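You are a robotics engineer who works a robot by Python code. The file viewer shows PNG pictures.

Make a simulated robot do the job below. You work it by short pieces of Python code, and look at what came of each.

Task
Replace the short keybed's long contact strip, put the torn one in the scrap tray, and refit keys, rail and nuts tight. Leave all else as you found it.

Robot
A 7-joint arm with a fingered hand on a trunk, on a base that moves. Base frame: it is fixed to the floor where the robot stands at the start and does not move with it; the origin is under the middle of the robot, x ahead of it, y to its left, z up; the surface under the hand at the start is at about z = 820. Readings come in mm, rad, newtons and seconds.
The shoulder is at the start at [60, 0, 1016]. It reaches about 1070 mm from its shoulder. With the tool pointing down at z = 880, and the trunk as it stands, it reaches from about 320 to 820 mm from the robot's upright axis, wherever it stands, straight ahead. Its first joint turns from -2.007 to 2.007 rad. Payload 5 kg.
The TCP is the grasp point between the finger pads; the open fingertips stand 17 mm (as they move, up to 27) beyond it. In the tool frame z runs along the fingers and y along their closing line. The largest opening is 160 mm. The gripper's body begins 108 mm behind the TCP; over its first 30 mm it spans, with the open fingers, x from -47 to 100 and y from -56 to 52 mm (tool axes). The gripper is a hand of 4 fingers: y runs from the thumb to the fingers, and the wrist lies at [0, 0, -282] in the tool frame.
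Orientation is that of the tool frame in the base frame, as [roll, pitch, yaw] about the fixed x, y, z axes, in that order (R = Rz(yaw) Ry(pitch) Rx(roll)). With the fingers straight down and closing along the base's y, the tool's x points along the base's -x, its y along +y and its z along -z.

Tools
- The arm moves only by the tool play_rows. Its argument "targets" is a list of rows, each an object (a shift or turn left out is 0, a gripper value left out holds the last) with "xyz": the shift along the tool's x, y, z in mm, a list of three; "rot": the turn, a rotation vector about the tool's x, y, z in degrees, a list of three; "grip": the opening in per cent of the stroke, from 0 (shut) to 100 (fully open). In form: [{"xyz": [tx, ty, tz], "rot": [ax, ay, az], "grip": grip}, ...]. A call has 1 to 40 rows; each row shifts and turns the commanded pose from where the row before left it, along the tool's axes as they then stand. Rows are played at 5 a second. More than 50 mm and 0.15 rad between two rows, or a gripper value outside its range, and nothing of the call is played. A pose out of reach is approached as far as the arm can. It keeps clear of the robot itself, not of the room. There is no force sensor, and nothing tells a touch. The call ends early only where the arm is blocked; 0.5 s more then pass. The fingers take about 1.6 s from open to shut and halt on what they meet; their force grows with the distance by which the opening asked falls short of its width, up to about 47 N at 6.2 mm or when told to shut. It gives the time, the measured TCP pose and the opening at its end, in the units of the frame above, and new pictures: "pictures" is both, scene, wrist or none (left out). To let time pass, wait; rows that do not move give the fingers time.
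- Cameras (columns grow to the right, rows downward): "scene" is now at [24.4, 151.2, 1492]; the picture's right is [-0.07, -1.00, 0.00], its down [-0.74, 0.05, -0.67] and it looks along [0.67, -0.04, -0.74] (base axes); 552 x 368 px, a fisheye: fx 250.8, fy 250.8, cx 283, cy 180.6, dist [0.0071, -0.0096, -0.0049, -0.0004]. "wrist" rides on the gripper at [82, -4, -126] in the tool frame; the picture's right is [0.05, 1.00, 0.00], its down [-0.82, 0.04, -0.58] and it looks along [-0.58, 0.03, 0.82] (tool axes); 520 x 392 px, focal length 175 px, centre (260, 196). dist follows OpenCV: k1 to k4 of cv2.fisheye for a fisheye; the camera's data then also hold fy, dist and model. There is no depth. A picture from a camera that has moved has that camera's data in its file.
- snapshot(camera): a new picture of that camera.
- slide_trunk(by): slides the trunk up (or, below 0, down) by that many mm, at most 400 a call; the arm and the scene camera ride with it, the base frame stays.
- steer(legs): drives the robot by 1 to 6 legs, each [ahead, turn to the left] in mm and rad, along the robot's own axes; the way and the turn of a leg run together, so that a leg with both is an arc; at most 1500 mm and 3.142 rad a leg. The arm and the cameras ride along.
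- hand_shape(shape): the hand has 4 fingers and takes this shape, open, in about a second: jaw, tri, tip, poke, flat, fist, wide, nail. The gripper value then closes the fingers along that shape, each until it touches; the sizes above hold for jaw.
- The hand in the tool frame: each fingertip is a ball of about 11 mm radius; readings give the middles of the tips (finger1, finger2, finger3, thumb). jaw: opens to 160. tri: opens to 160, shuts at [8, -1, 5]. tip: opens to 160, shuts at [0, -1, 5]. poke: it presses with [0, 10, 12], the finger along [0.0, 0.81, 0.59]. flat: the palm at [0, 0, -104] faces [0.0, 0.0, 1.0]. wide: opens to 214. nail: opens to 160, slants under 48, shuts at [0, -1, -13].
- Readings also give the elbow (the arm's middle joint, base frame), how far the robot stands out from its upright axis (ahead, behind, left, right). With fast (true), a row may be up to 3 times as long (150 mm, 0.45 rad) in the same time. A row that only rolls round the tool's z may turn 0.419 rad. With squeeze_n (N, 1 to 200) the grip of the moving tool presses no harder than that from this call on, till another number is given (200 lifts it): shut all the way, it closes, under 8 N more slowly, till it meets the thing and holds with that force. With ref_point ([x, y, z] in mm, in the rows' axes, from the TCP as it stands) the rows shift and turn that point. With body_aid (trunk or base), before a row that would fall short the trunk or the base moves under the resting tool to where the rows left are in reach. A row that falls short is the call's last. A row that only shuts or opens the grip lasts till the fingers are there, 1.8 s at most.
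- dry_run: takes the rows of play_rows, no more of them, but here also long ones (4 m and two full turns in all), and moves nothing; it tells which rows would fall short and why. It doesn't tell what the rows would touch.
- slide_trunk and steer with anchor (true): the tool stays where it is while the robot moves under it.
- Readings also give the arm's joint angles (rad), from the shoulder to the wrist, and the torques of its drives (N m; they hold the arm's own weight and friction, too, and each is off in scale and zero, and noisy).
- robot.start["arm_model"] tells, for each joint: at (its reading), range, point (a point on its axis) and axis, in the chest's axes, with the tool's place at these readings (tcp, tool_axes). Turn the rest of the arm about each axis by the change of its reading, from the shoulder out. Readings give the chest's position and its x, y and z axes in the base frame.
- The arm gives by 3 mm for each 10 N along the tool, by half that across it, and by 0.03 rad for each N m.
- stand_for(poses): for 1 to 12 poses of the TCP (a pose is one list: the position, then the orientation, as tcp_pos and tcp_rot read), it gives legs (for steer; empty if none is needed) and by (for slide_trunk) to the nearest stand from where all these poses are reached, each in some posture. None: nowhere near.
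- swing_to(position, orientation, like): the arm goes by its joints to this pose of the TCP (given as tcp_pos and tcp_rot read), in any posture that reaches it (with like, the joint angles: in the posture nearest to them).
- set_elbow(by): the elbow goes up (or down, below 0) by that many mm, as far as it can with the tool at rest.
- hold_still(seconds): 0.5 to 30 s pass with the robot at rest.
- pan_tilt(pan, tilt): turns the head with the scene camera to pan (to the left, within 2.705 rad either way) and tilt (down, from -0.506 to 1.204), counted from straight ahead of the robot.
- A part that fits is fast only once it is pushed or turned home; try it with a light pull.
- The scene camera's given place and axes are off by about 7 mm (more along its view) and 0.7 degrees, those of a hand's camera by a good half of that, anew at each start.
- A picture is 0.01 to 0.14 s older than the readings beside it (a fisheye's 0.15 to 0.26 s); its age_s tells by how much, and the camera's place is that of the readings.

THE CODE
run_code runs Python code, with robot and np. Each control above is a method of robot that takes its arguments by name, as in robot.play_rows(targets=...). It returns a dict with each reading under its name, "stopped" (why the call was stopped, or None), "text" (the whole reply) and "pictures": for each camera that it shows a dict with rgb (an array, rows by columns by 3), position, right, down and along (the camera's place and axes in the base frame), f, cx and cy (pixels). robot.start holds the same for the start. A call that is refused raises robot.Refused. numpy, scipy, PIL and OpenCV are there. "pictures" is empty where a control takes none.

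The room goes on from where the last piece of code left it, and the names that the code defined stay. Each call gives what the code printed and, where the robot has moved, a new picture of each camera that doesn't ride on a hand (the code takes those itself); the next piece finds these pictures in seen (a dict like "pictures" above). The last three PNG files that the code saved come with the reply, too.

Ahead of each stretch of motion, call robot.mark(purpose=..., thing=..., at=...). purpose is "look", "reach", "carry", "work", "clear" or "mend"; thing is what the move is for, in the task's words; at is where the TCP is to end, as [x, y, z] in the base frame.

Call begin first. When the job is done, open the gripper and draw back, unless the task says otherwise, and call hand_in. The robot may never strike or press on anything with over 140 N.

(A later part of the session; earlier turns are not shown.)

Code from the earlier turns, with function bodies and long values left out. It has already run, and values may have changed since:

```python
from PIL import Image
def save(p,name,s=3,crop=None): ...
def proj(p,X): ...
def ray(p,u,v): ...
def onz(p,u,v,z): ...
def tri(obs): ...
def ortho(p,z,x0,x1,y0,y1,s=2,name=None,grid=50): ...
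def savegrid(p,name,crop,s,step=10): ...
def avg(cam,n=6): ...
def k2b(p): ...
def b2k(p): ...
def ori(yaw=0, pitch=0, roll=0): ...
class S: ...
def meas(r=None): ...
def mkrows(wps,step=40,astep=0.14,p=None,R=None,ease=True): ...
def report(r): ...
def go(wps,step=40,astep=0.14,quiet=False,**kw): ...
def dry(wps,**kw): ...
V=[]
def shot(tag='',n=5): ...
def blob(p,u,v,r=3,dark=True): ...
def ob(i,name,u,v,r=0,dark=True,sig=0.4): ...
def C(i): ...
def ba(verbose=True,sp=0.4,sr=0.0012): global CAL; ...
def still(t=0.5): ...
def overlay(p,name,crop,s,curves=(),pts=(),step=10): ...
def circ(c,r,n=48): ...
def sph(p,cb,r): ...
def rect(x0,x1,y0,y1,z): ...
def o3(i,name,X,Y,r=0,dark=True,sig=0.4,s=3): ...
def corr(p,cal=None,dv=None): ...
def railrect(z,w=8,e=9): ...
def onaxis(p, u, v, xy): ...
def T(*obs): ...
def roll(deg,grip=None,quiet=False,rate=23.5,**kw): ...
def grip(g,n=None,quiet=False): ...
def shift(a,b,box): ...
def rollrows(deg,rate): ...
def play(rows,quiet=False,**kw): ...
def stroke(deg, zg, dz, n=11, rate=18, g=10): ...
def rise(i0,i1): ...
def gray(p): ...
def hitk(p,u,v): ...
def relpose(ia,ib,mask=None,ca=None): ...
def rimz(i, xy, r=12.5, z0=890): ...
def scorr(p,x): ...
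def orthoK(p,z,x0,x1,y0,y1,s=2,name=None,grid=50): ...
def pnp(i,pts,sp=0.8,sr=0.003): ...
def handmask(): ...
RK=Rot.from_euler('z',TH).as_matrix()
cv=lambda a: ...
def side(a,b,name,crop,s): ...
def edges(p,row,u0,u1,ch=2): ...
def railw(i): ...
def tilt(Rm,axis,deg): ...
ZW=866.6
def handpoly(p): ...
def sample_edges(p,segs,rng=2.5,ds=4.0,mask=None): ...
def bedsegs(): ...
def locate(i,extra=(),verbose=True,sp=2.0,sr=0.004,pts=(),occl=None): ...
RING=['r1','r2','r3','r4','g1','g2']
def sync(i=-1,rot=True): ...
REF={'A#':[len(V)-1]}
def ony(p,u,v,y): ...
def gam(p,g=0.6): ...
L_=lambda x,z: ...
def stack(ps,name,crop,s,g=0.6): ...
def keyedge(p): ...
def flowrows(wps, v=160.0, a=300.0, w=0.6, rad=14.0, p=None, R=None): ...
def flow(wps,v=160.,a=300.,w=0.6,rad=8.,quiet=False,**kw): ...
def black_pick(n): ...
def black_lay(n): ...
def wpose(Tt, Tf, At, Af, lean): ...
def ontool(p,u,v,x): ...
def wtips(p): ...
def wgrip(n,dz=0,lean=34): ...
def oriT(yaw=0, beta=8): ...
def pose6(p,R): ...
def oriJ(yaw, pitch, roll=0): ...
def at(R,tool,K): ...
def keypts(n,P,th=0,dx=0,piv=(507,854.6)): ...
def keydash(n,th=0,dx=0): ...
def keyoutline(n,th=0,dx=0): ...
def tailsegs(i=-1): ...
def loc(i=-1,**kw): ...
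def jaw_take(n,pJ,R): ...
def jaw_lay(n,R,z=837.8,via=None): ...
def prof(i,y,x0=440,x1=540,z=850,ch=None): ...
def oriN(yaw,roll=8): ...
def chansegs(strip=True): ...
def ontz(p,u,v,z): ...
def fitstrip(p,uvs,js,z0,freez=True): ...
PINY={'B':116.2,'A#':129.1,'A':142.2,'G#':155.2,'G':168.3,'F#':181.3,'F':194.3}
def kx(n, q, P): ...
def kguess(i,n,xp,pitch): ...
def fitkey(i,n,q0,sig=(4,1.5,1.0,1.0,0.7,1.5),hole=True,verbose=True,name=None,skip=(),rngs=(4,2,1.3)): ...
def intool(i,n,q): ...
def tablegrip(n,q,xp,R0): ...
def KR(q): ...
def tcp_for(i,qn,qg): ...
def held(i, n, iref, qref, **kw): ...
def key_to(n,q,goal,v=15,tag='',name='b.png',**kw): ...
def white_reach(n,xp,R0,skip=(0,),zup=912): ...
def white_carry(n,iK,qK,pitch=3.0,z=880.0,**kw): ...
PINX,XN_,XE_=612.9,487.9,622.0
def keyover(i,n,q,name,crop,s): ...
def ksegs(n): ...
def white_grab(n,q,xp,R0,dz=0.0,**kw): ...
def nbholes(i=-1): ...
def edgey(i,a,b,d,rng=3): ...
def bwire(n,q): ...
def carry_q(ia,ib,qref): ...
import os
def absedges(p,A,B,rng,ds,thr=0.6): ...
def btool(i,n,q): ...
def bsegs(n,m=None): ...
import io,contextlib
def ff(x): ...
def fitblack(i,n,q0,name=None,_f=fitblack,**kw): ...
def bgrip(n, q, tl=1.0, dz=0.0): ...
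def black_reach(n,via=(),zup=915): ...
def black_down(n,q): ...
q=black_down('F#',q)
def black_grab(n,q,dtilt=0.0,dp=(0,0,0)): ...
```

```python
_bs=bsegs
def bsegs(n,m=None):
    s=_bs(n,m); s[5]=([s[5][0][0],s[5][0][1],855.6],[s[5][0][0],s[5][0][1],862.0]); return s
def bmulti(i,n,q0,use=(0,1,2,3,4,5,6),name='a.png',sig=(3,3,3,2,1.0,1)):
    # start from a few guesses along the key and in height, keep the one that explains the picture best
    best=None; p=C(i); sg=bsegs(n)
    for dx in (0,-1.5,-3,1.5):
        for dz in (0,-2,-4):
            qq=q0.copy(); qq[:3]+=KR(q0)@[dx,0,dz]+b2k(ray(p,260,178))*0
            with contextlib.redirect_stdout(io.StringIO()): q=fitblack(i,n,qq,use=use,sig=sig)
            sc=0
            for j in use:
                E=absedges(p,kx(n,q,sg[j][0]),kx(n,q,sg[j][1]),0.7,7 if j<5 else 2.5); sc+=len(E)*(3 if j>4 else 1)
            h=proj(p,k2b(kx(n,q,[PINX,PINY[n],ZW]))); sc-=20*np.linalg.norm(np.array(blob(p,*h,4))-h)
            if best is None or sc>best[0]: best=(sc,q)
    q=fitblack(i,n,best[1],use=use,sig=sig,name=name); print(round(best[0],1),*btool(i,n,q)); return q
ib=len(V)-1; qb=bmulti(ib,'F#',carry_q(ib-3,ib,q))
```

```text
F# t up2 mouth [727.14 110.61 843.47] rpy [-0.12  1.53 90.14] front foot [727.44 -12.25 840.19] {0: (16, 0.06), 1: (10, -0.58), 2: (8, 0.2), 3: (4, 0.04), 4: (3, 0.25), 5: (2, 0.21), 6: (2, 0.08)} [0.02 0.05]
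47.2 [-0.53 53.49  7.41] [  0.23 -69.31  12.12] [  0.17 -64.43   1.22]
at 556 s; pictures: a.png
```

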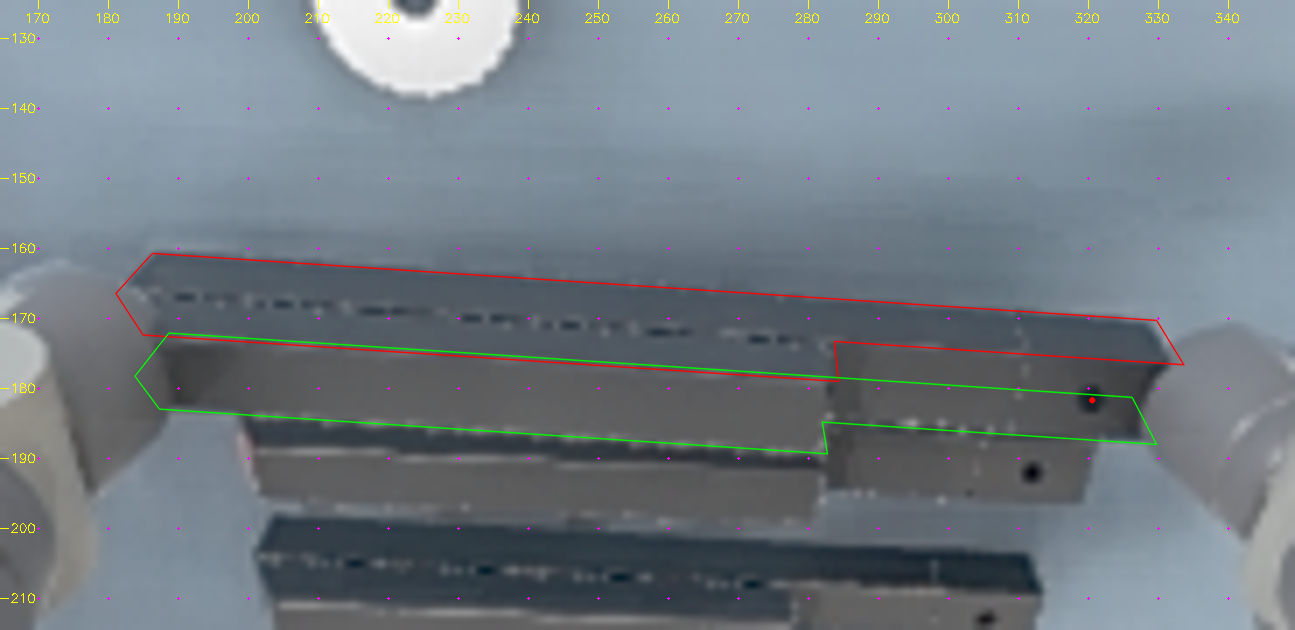

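```python
def bheld(i,n,iref,qref,use=(1,2,3,4,6),sig=(1.5,0.5,1.0,1.0,0.4,0.3),name='a.png',**kw):
    if i<0: i+=len(V)
    q0=carry_q(iref,i,qref); q=fitblack(i,n,q0,use=use,sig=sig,name=name,rngs=(1.5,1.2,1.0),**kw)
    print('   rigid',q0.round(2),'front',kx(n,q0,[490,PINY[n],854.6]).round(2),'hole px',np.round(blob(V[iref],*proj(C(iref),k2b(kx(n,qref,[PINX,PINY[n],ZW]))),4),2),np.round(blob(V[i],*proj(C(i),k2b(kx(n,q,[PINX,PINY[n],ZW]))),4),2)); return q,q0
def black_carry(n,ib,qb,z=879.0,pitch=-2.0):
    S.p,S.R=meas()
    pt,Rt=tcp_for(ib,qb,[PINX+0.3,PINY[n]-0.3,z,0,pitch,0]); k=b2k(S.p); print(pt.round(1))
    flow([dict(p=[k[0],k[1],915],v=80),dict(p=[pt[0],pt[1],920],R=Rt),dict(p=pt,v=45)],v=140,a=150,w=0.5,rad=8)
    shot(n+' hover',6); locate(-1,pts=RING); return bheld(-1,n,ib,qb)
q,q0=black_carry('F#',ib,qb)
```

```text
[560.8 181.2 902.3]
t 564.4 K [560.8 180.8 903.1] err [-0.1 -0.4  0.8] rot err [ 0.08  0.08 -0.24] w 132.1 stop None q [0.159, 1.009, 1.456, 1.649, -1.497, 1.772, 0.51]
F# hover 181 4 res 0.12 tcp [560.86 179.33 902.51] d [ 0.1  -1.49 -0.59] [0.05 0.02 0.1 ]
F# hover mouth [611.95 179.67 880.21] rpy [-0.92 -2.52  0.48] front foot [489.17 178.64 885.61] {1: (6, -0.34), 2: (9, 0.15), 3: (2, -0.1), 4: (3, -0.04), 6: (2, 0.2)} [-0.06  0.12]
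   rigid [613.2  179.03 879.12   0.14  -2.11  -0.13] front [490.39 179.31 883.63] hole px [320.45 181.57] [319.71 181.18]
at 564 s; pictures: scene, a.png
```

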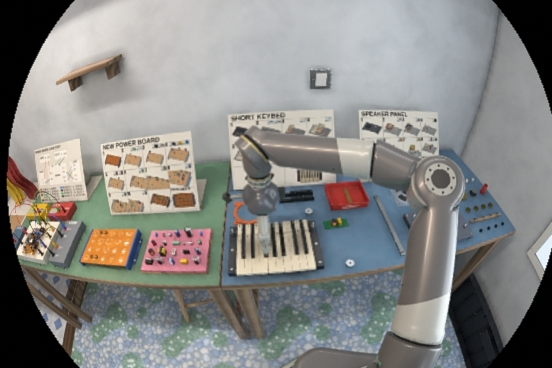

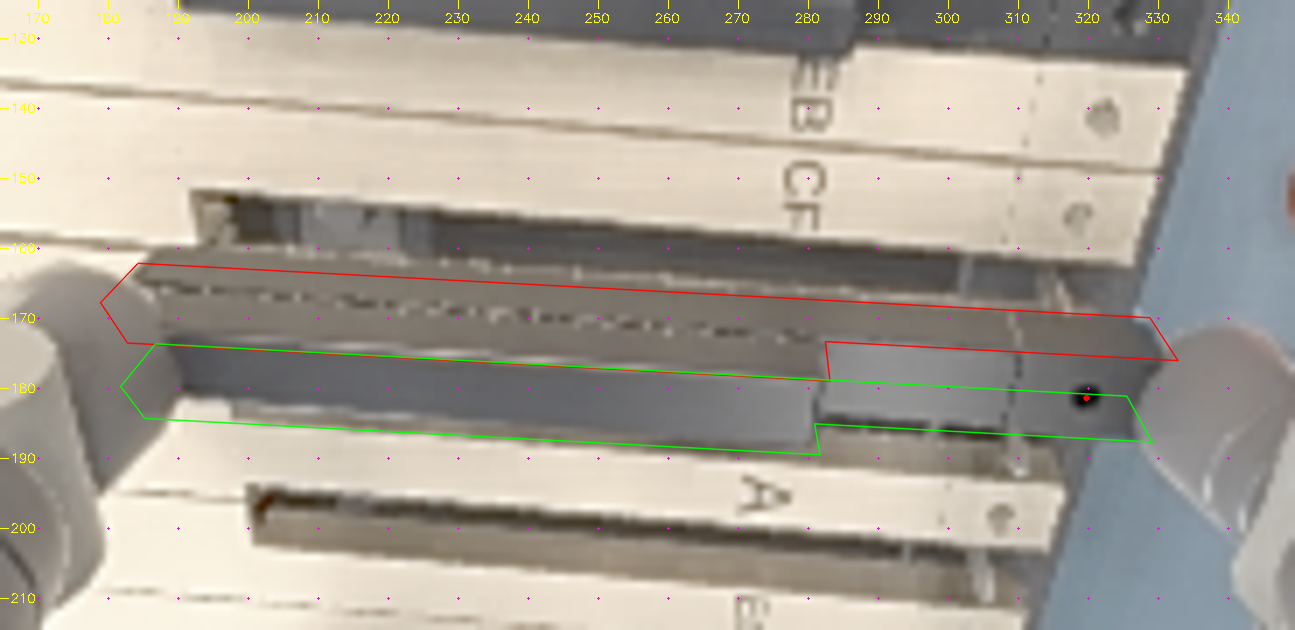

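```python
def strip_cmp(idx,name='d.png',crop=(165,148,350,198),g=0.5):
    for j,i in enumerate(idx): savegrid(gam(V[i],g),'t%d.png'%j,crop,7)
    Image.fromarray(np.vstack([np.array(Image.open('t%d.png'%j)) for j in range(len(idx))])).save(name)
    for j in range(len(idx)): os.remove('t%d.png'%j)
strip_cmp((ib,-1,77)); print(V[-1]['tips'][[1,3]])
qq=q0.copy(); qq[:3]+=[-0.8,0,-0.4]; qq[4]+=0.8
q=fitblack(-1,'F#',qq,use=(0,1,2,3,4,5,6),sig=(1.5,0.4,1.5,1.0,1.0,0.25),name='a.png',rngs=(1.2,1.0,0.8)); print(*btool(-1,'F#',q))
```

```text
[[ -0.3  68.6   8.1]
 [  0.3 -74.3   5.9]]
F# hover mouth [613.   178.97 878.19] rpy [ 1.01 -0.74 -0.02] front foot [490.11 179.02 879.77] {0: (3, -0.58), 1: (9, 0.19), 2: (8, -0.17), 3: (3, 0.25), 4: (3, -0.25), 5: (2, -0.07), 6: (2, 0.13)} [-0.06  0.1 ]
[-0.77 53.07  8.37] [ -0.24 -69.59  16.  ] [ -0.45 -64.96   4.99]
at 564 s; pictures: d.png, a.png
```

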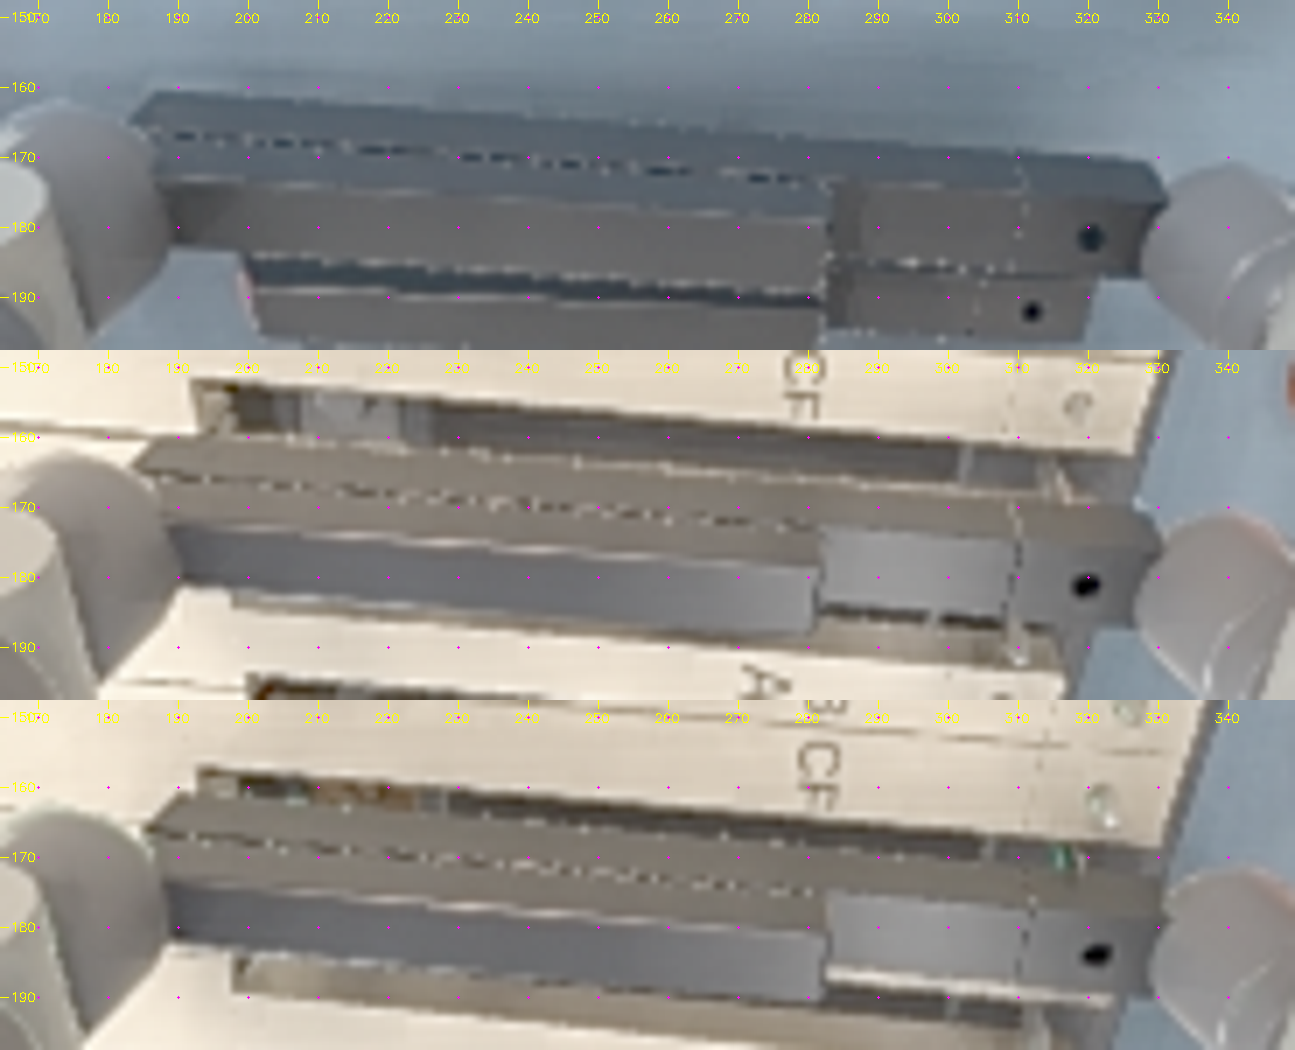

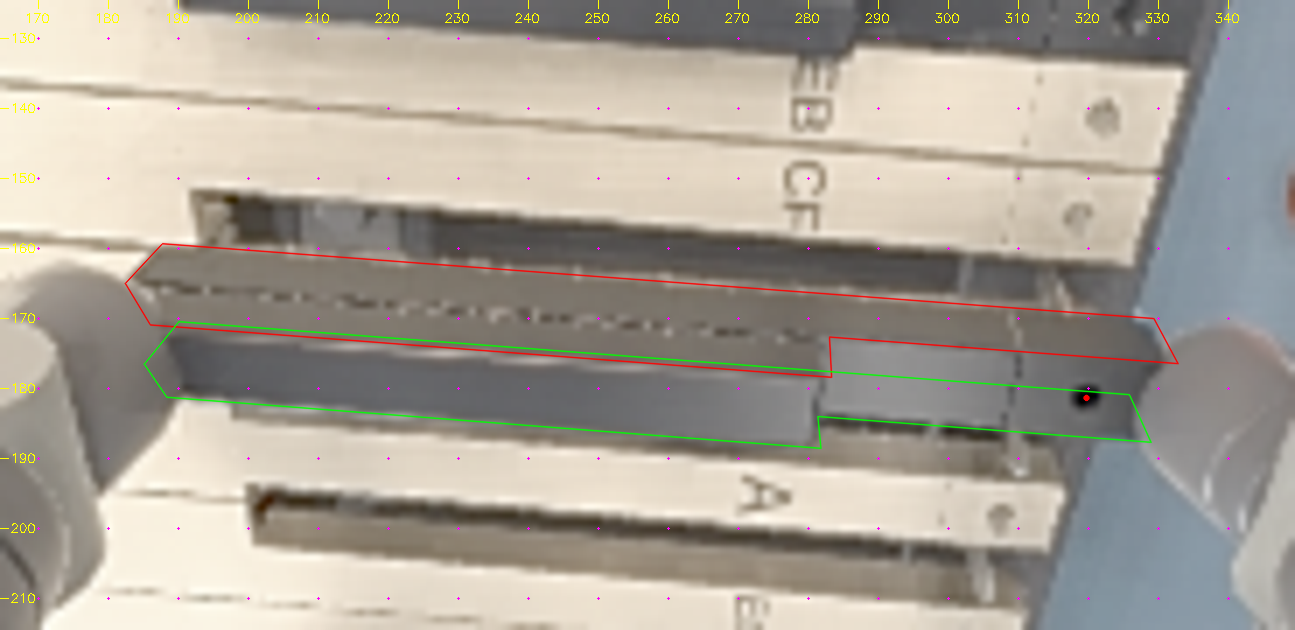

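```python
robot.mark(purpose='work',thing='black key F#',at=list(k2b([561.2,181.2,882])))
sync(-1,rot=True); k=b2k(S.p); ib2=len(V)-1; qb2=q.copy()
flow([dict(p=k+[0.3,1.8,-3.5])],v=15,a=50)
shot('F# tip',6); locate(-1,pts=RING); q,q0=bheld(-1,'F#',ib2,qb2,use=(0,1,2,3,4,5,6)); strip_cmp((-2,-1))
```

```text
t 565.3 K [560.8 181.4 899.7] err [-0.4  0.3  0.7] rot err [-0.11  0.03  0.01] w 132.0 stop None q [0.154, 1.012, 1.45, 1.649, -1.499, 1.765, 0.513]
F# tip 179 4 res 0.1 tcp [561.59 181.13 899.41] d [ 0.81 -0.32 -0.29] [ 0.13 -0.06  0.01]
F# tip mouth [613.61 181.05 875.58] rpy [ 1.65 -0.11  0.08] front foot [490.71 180.87 875.81] {0: (16, -0.03), 1: (10, 0.09), 2: (8, -0.11), 3: (3, -0.15), 4: (3, -0.08), 5: (2, 0.01), 6: (2, 0.54)} [-0.14  0.25]
   rigid [613.74 180.8  875.11   1.03  -0.71  -0.  ] front [490.85 180.81 876.64] hole px [319.71 181.18] [319.64 181.15]
at 565 s; pictures: scene, a.png, d.png
```

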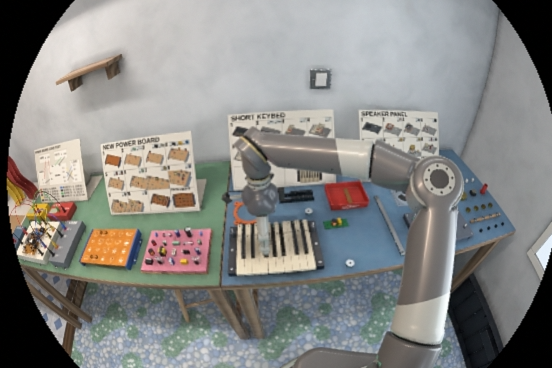

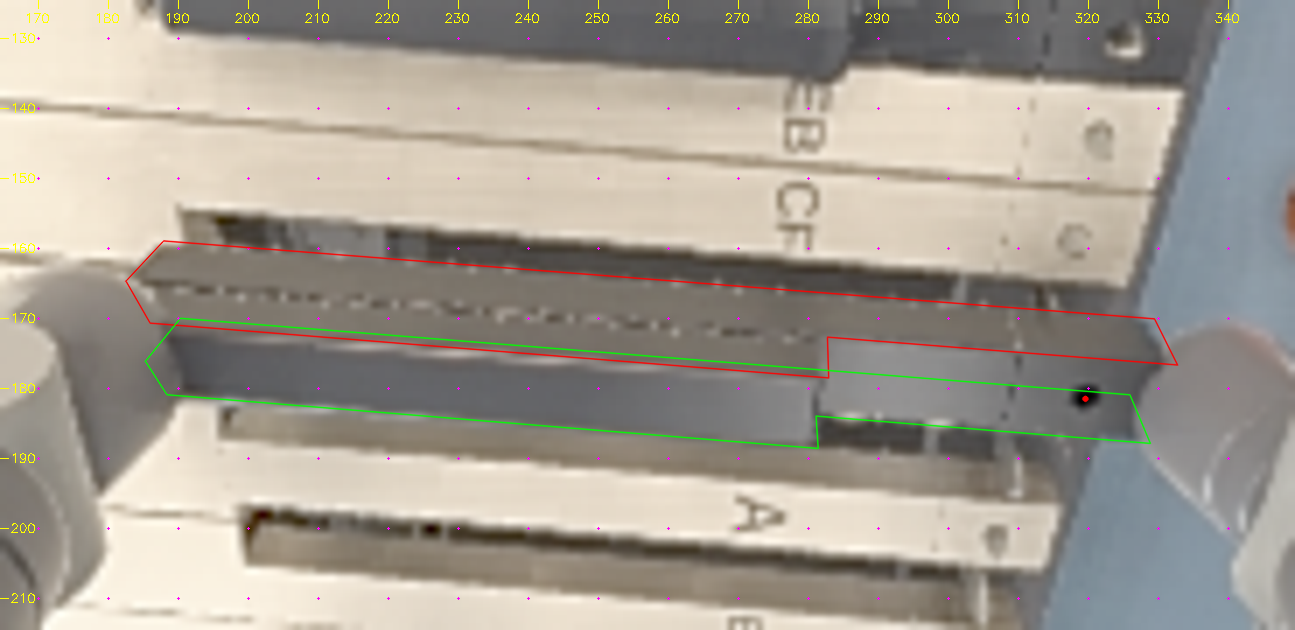

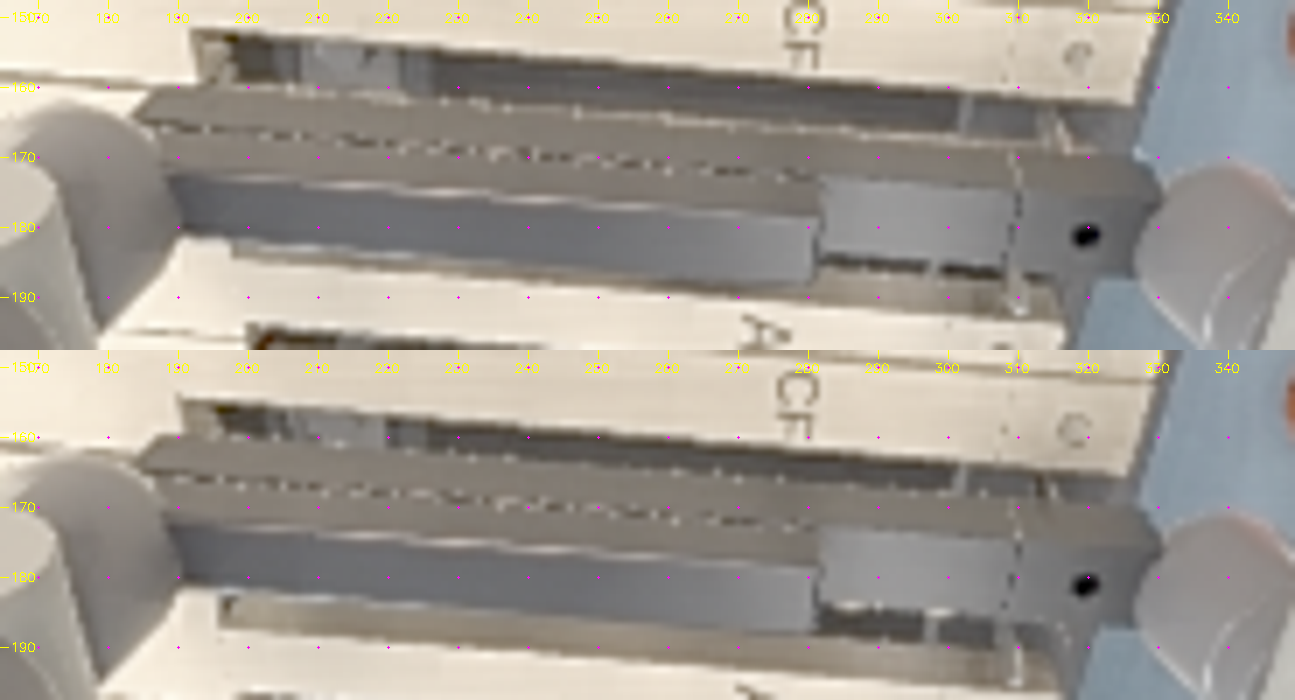

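```python
def thumblow(i=-1):
    p=C(i); return (p['tp']+p['tR']@p['tips'][3])[2]-12.0
print(thumblow())
sync(-1,rot=True); k=b2k(S.p); i0=len(V)-1
flow([dict(p=k+[-0.2,0.1,-13])],v=12,a=50)
shot('F# in',6); locate(-1,pts=RING); q,q0=bheld(-1,'F#',i0,q,use=(1,2,3,4,6)); strip_cmp((-2,-1)); print(thumblow(),S.last['fingertips'])
```

```text
886.9207892720594
t 566.9 K [560.6 182.9 887.7] err [-0.8  1.7  1.3] rot err [-0.19  0.12 -0.12] w 132.3 stop None q [0.154, 1.026, 1.438, 1.665, -1.503, 1.74, 0.534]
F# in 176 3 res 0.12 tcp [560.96 180.81 886.63] d [ 0.39 -2.09 -1.07] [ 0.16 -0.04  0.01]
F# in mouth [612.73 180.94 862.82] rpy [ 1.93 -0.13  0.03] front foot [489.83 180.87 863.09] {1: (10, -0.02), 2: (3, 0.02), 3: (4, 0.15), 4: (3, -0.05), 6: (3, 0.1)} [-0.05 -0.03]
   rigid [612.95 180.62 862.74   1.61  -0.18  -0.03] front [490.05 180.68 863.13] hole px [319.64 181.15] [319.38 181.22]
874.1969128097044 [[30.1, 95.0, 3.7], [-0.3, 68.6, 8.1], [-30.1, 93.6, 3.9], [0.4, -73.2, 6.0]]
at 567 s; pictures: scene, a.png, d.png
```

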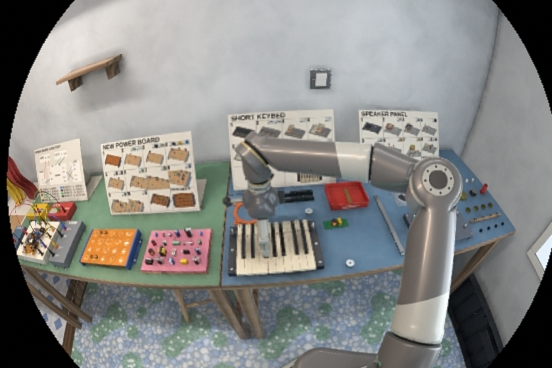

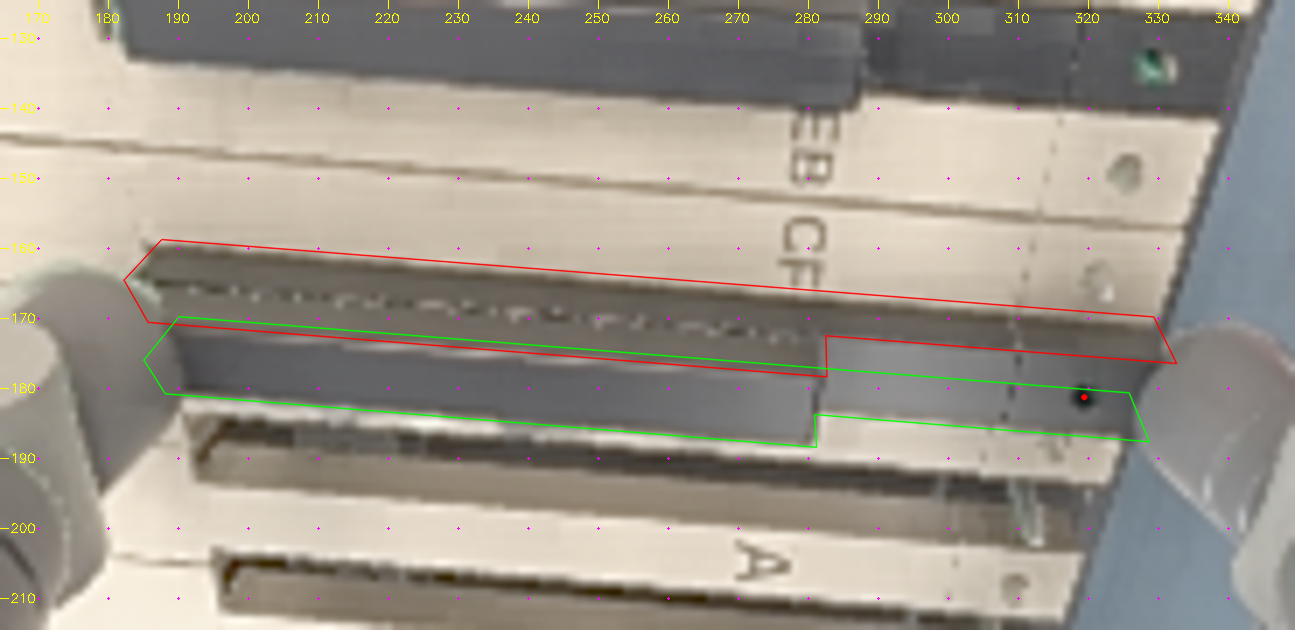

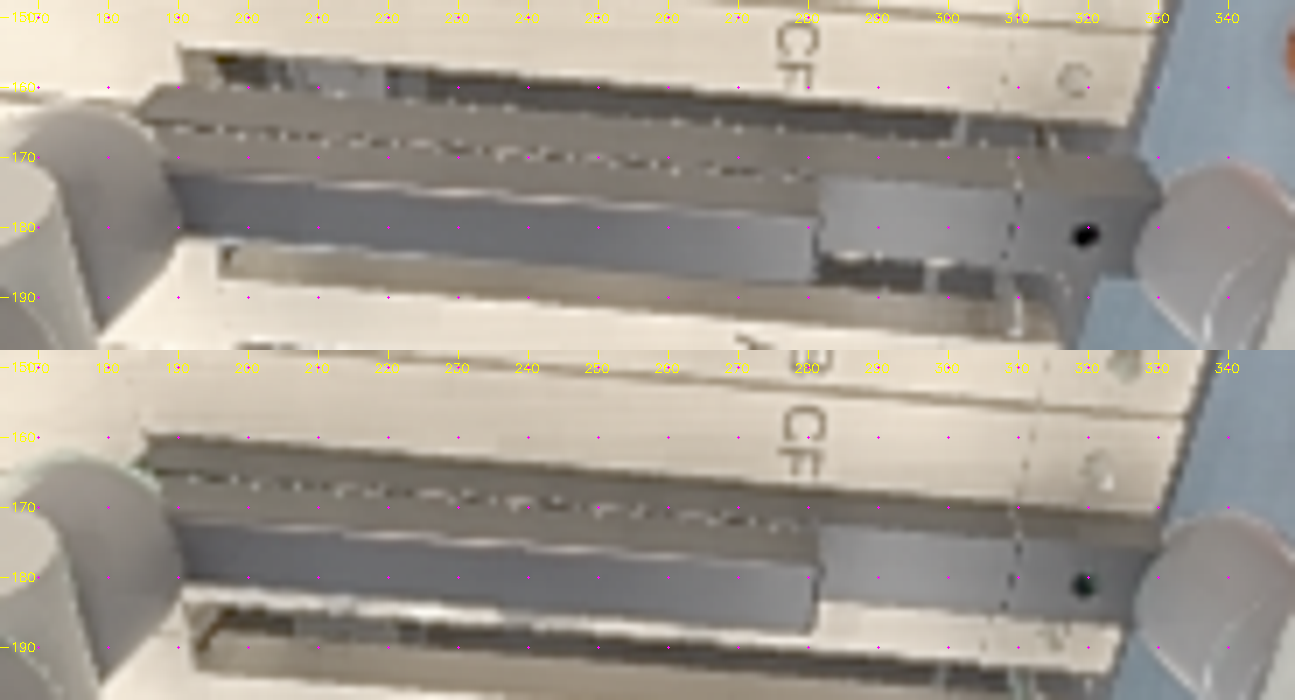

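```python
def black_finish(n):
    d=thumblow()-867.6; k=b2k(S.p)
    flow([dict(p=k+[0.1,0,-d])],v=14,a=50)
    robot.mark(purpose='clear',thing='black key '+n,at=list(k2b([k[0],k[1],915])))
    grip(88,quiet=True); play([{}],quiet=True)
    shot(n+' fitted',6); locate(-1,pts=RING)
    q=fitblack(-1,n,np.array([PINX,PINY[n],854.6,0,0,0]),use=(1,2,3,6,7),hole=False,sig=(3,2,0.3,1,0.2,1),name='a.png')
    strip_cmp((REF[n][0],-1),crop=(165,140,350,205))
black_finish('F#')
```

```text
t 568.1 K [561.1 181.8 880.5] err [-0.4  0.6  0.7] rot err [-0.19  0.12 -0.12] w 132.3 stop None q [0.152, 1.033, 1.431, 1.67, -1.506, 1.726, 0.545]
F# fitted 180 3 res 0.12 tcp [561.04 181.12 880.22] d [-0.04 -0.86 -0.48] [ 0.24 -0.19  0.16]
F# fitted mouth [611.42 180.79 854.49] rpy [0.24 0.04 0.03] front foot [488.52 180.73 854.4 ] {1: (10, 0.12), 2: (10, -0.1), 3: (4, -0.11), 6: (2, -0.45), 7: (1, 0.15)}
at 570 s; pictures: scene, a.png, d.png
```

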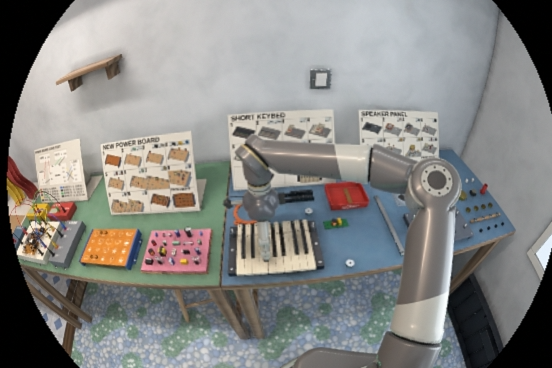

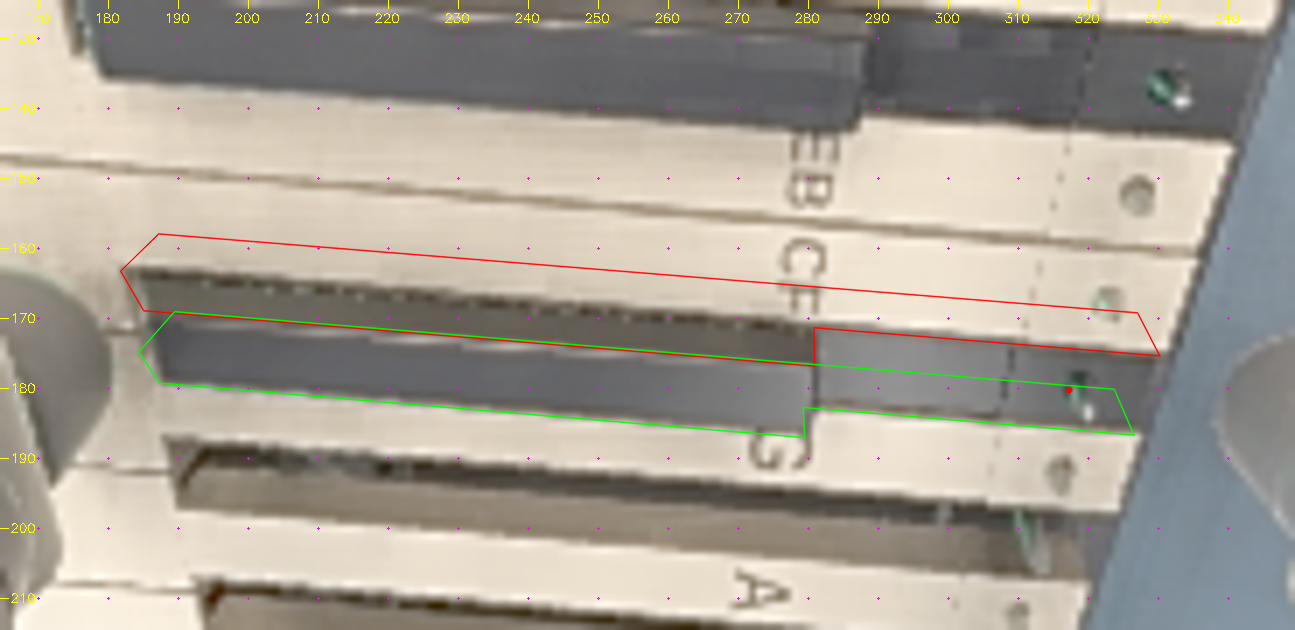

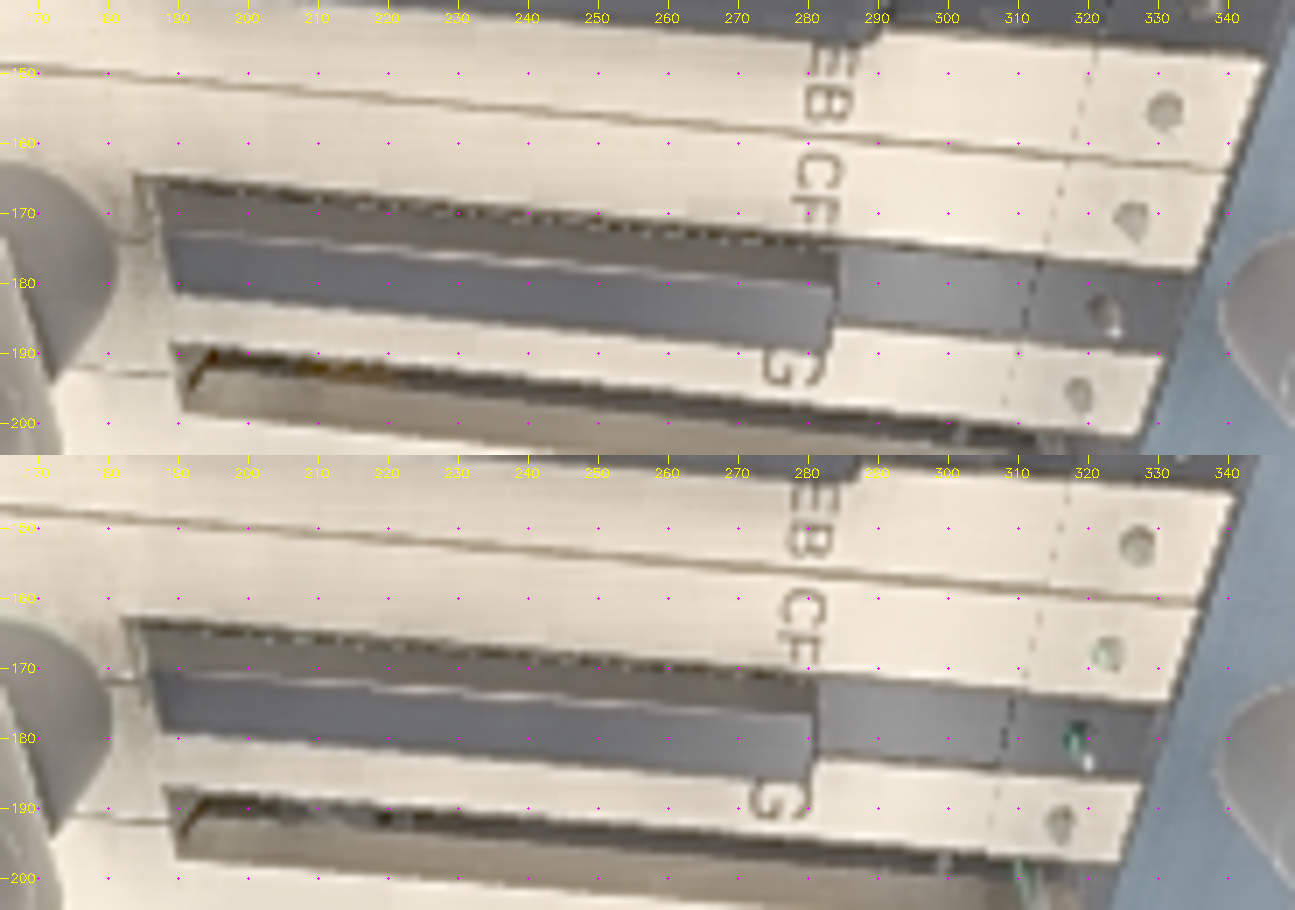

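```python
def bgrip(n,q,tl=4.4,dz=0.0):
    R=RK@KR(q)@RK.T@tilt(ori(-90),[0,1,0],tl); return kx(n,q,[558.8,PINY[n],877.7+dz]),R
S.p,S.R=meas()
q=black_reach('G#')
```

```text
[755.8  57.9 844.9]
t 575.1 K [756.6  56.1 861.7] err [ 0.8 -1.8 -1.2] rot err [ 0.01 -0.11 -0.06] w 141.9 stop None q [-0.003, 1.147, 1.169, 1.035, -1.644, 1.829, -1.574]
G# t pre mouth [755.82 112.73 819.11] rpy [-0.23 -0.38 90.3 ] front foot [756.45 -10.17 819.93] {0: (16, -0.04), 1: (8, -0.37), 2: (9, 0.07), 3: (4, 0.12), 4: (4, 0.3), 5: (2, -0.02), 6: (3, -0.16), 7: (3, 0.84)} [-0.13 -0.01]
at 575 s; pictures: scene, a.png
```

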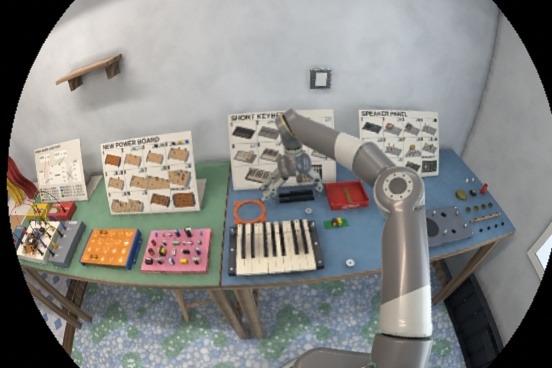

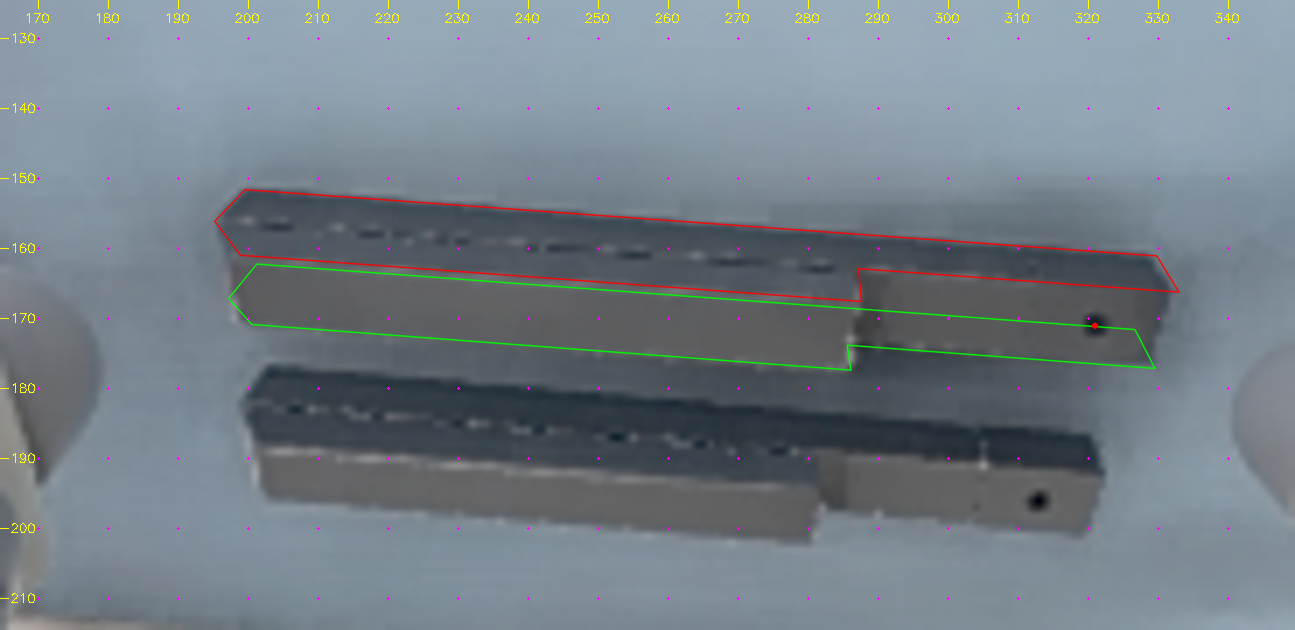

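```python
q=black_down('G#',q); strip_cmp((70,-1))
```

```text
[756.3  58.6 842.9]
t 576.5 K [754.9  60.7 843.3] err [-1.5  2.   0.4] rot err [ 0.01 -0.11 -0.14] w 141.9 stop None q [-0.003, 1.166, 1.164, 1.056, -1.641, 1.794, -1.539]
G# t open mouth [754.94 113.73 819.62] rpy [-0.39 -0.21 90.37] front foot [755.73  -9.16 820.06] {0: (16, -0.07), 1: (5, -0.09), 2: (10, -0.03), 3: (4, -0.04), 4: (4, 0.31), 5: (2, -0.11), 6: (3, -0.16), 7: (3, 0.22)} [-0.01  0.08]
[-0.19 53.84  7.59] [ -0.44 -68.74  16.55] [ -0.38 -64.23   5.49] [[30.0, 124.7, -14.9], [-0.3, 82.2, 6.1], [-30.4, 124.1, -14.1], [-0.4, -83.8, 3.9]]
at 576 s; pictures: scene, a.png, d.png
```

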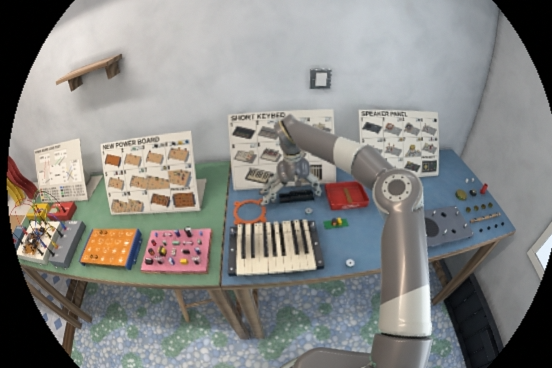

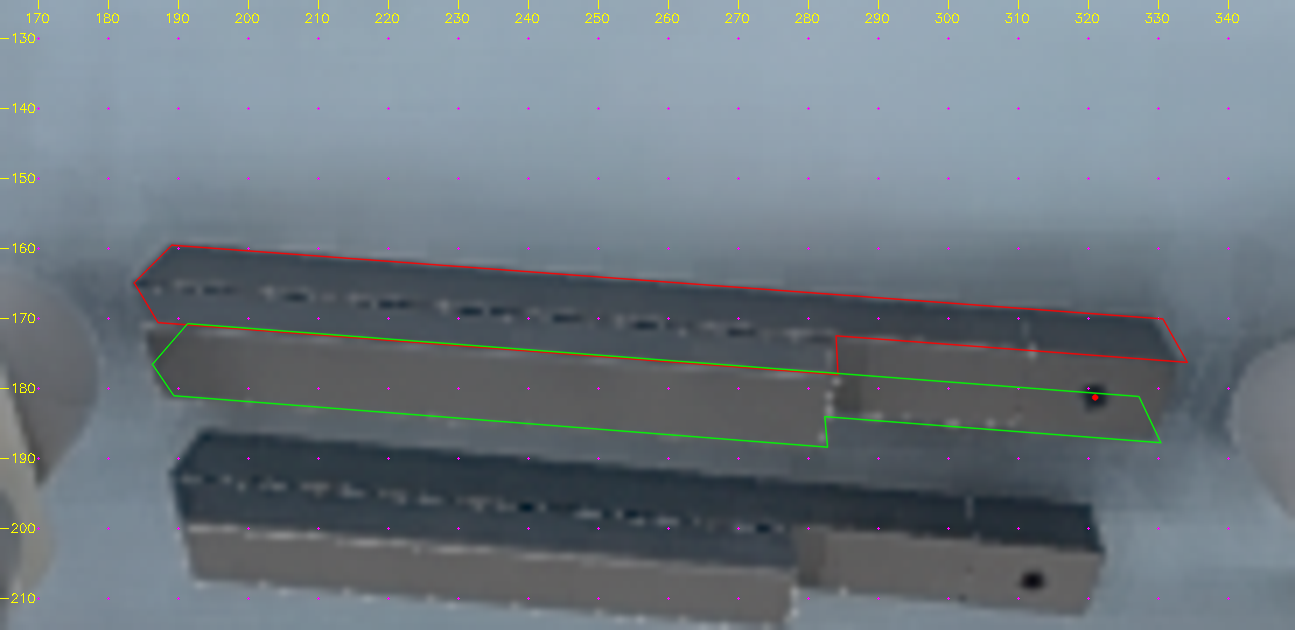

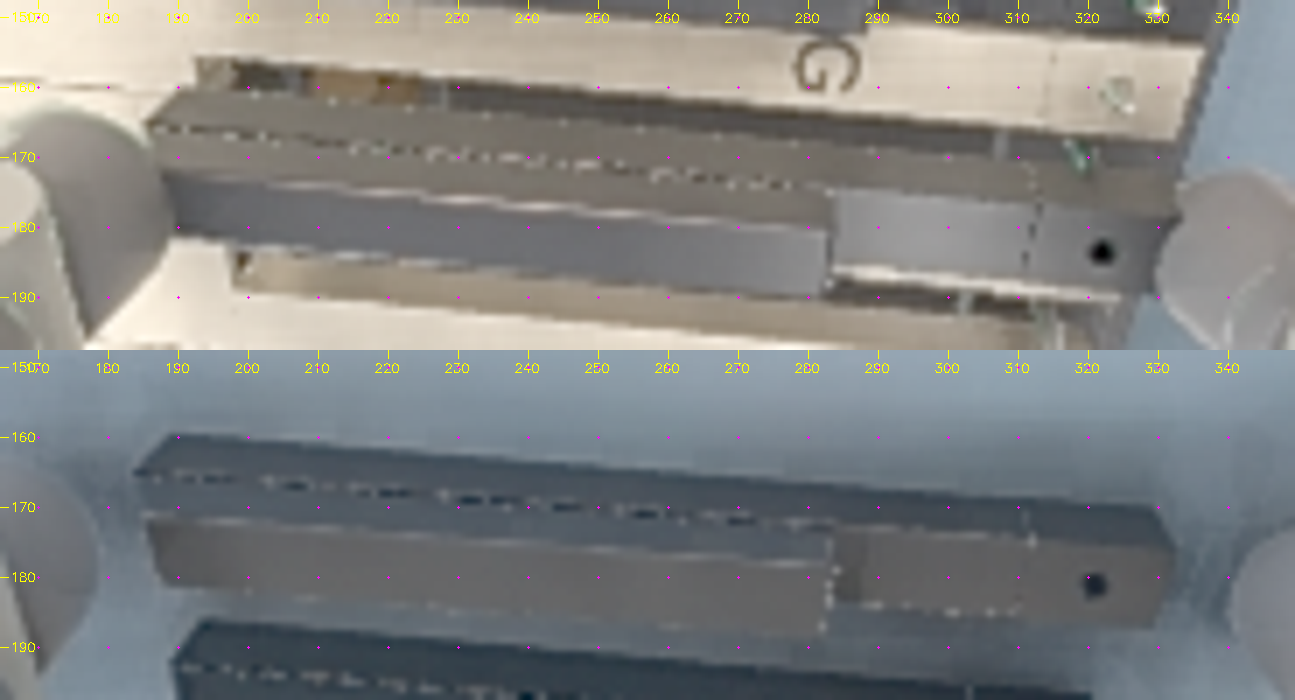

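```python
def black_grab(n,q,rows=()):
    r=play(list(rows)+[{'grip':74}]+[{}]*4,squeeze_n=12); print(r['fingertips'])
    shot(n+' t grip',5); q1=fitblack(-1,n,q,sig=(3,3,1.0,1.5,0.3,1)); print(*btool(-1,n,q1))
    k=b2k(S.p); robot.mark(purpose='carry',thing='black key '+n,at=list(k2b([559,PINY[n],877])))
    flow([dict(p=k+[0,0,26])],v=30,a=80)
    shot(n+' t up',6); q2=fitblack(-1,n,carry_q(len(V)-2,len(V)-1,q1),sig=(0.4,2,2,2,1.0,0.25),name='a.png',rngs=(2,1.3,1)); print(*btool(-1,n,q2),S.last['fingertips']); strip_cmp((-2,-1)); return q2
qb=black_grab('G#',q); ib=len(V)-1
```

```text
t 578.5 K [755.   60.8 843. ] err [-1.3  2.2  0.1] rot err [ 0.01 -0.11 -0.14] w 126.9 stop None q [-0.003, 1.168, 1.162, 1.054, -1.641, 1.794, -1.539]
[[30.0, 98.3, 2.8], [0.1, 69.2, 7.2], [-30.2, 99.9, 3.4], [-0.5, -77.2, 4.2]]
G# t grip mouth [754.72 112.24 820.44] rpy [-0.68 -0.5  90.33] front foot [755.44 -10.66 821.51] {0: (16, -0.01), 1: (6, -0.15), 2: (9, -0.02), 3: (2, -0.21), 4: (4, 0.32), 5: (2, -0.03), 6: (3, -0.11)} [0.02 0.06]
[ 0.25 52.17  6.58] [  0.08 -70.45  14.93] [  0.19 -65.89   3.89]
t 580.2 K [755.3  61.8 869.5] err [-1.1  3.2  0.6] rot err [ 0.01 -0.11 -0.14] w 127.3 stop None q [-0.016, 1.131, 1.154, 1.028, -1.621, 1.831, -1.578]
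G# t up mouth [754.77 113.26 846.62] rpy [ 2.87 -0.72 90.25] front foot [755.3   -9.63 848.15] {0: (16, -0.06), 1: (10, 0.01), 2: (8, -0.07), 3: (4, 0.25), 4: (4, 0.02), 5: (2, -0.05), 6: (3, 0.11)} [-0.05  0.34]
[-0.3  52.29  6.92] [ -0.28 -70.36  14.79] [ -0.83 -65.76   3.79] [[30.1, 97.9, 2.9], [0.1, 69.2, 7.2], [-30.2, 99.9, 3.4], [-0.5, -77.2, 4.2]]
at 580 s; pictures: scene, a.png, d.png
```

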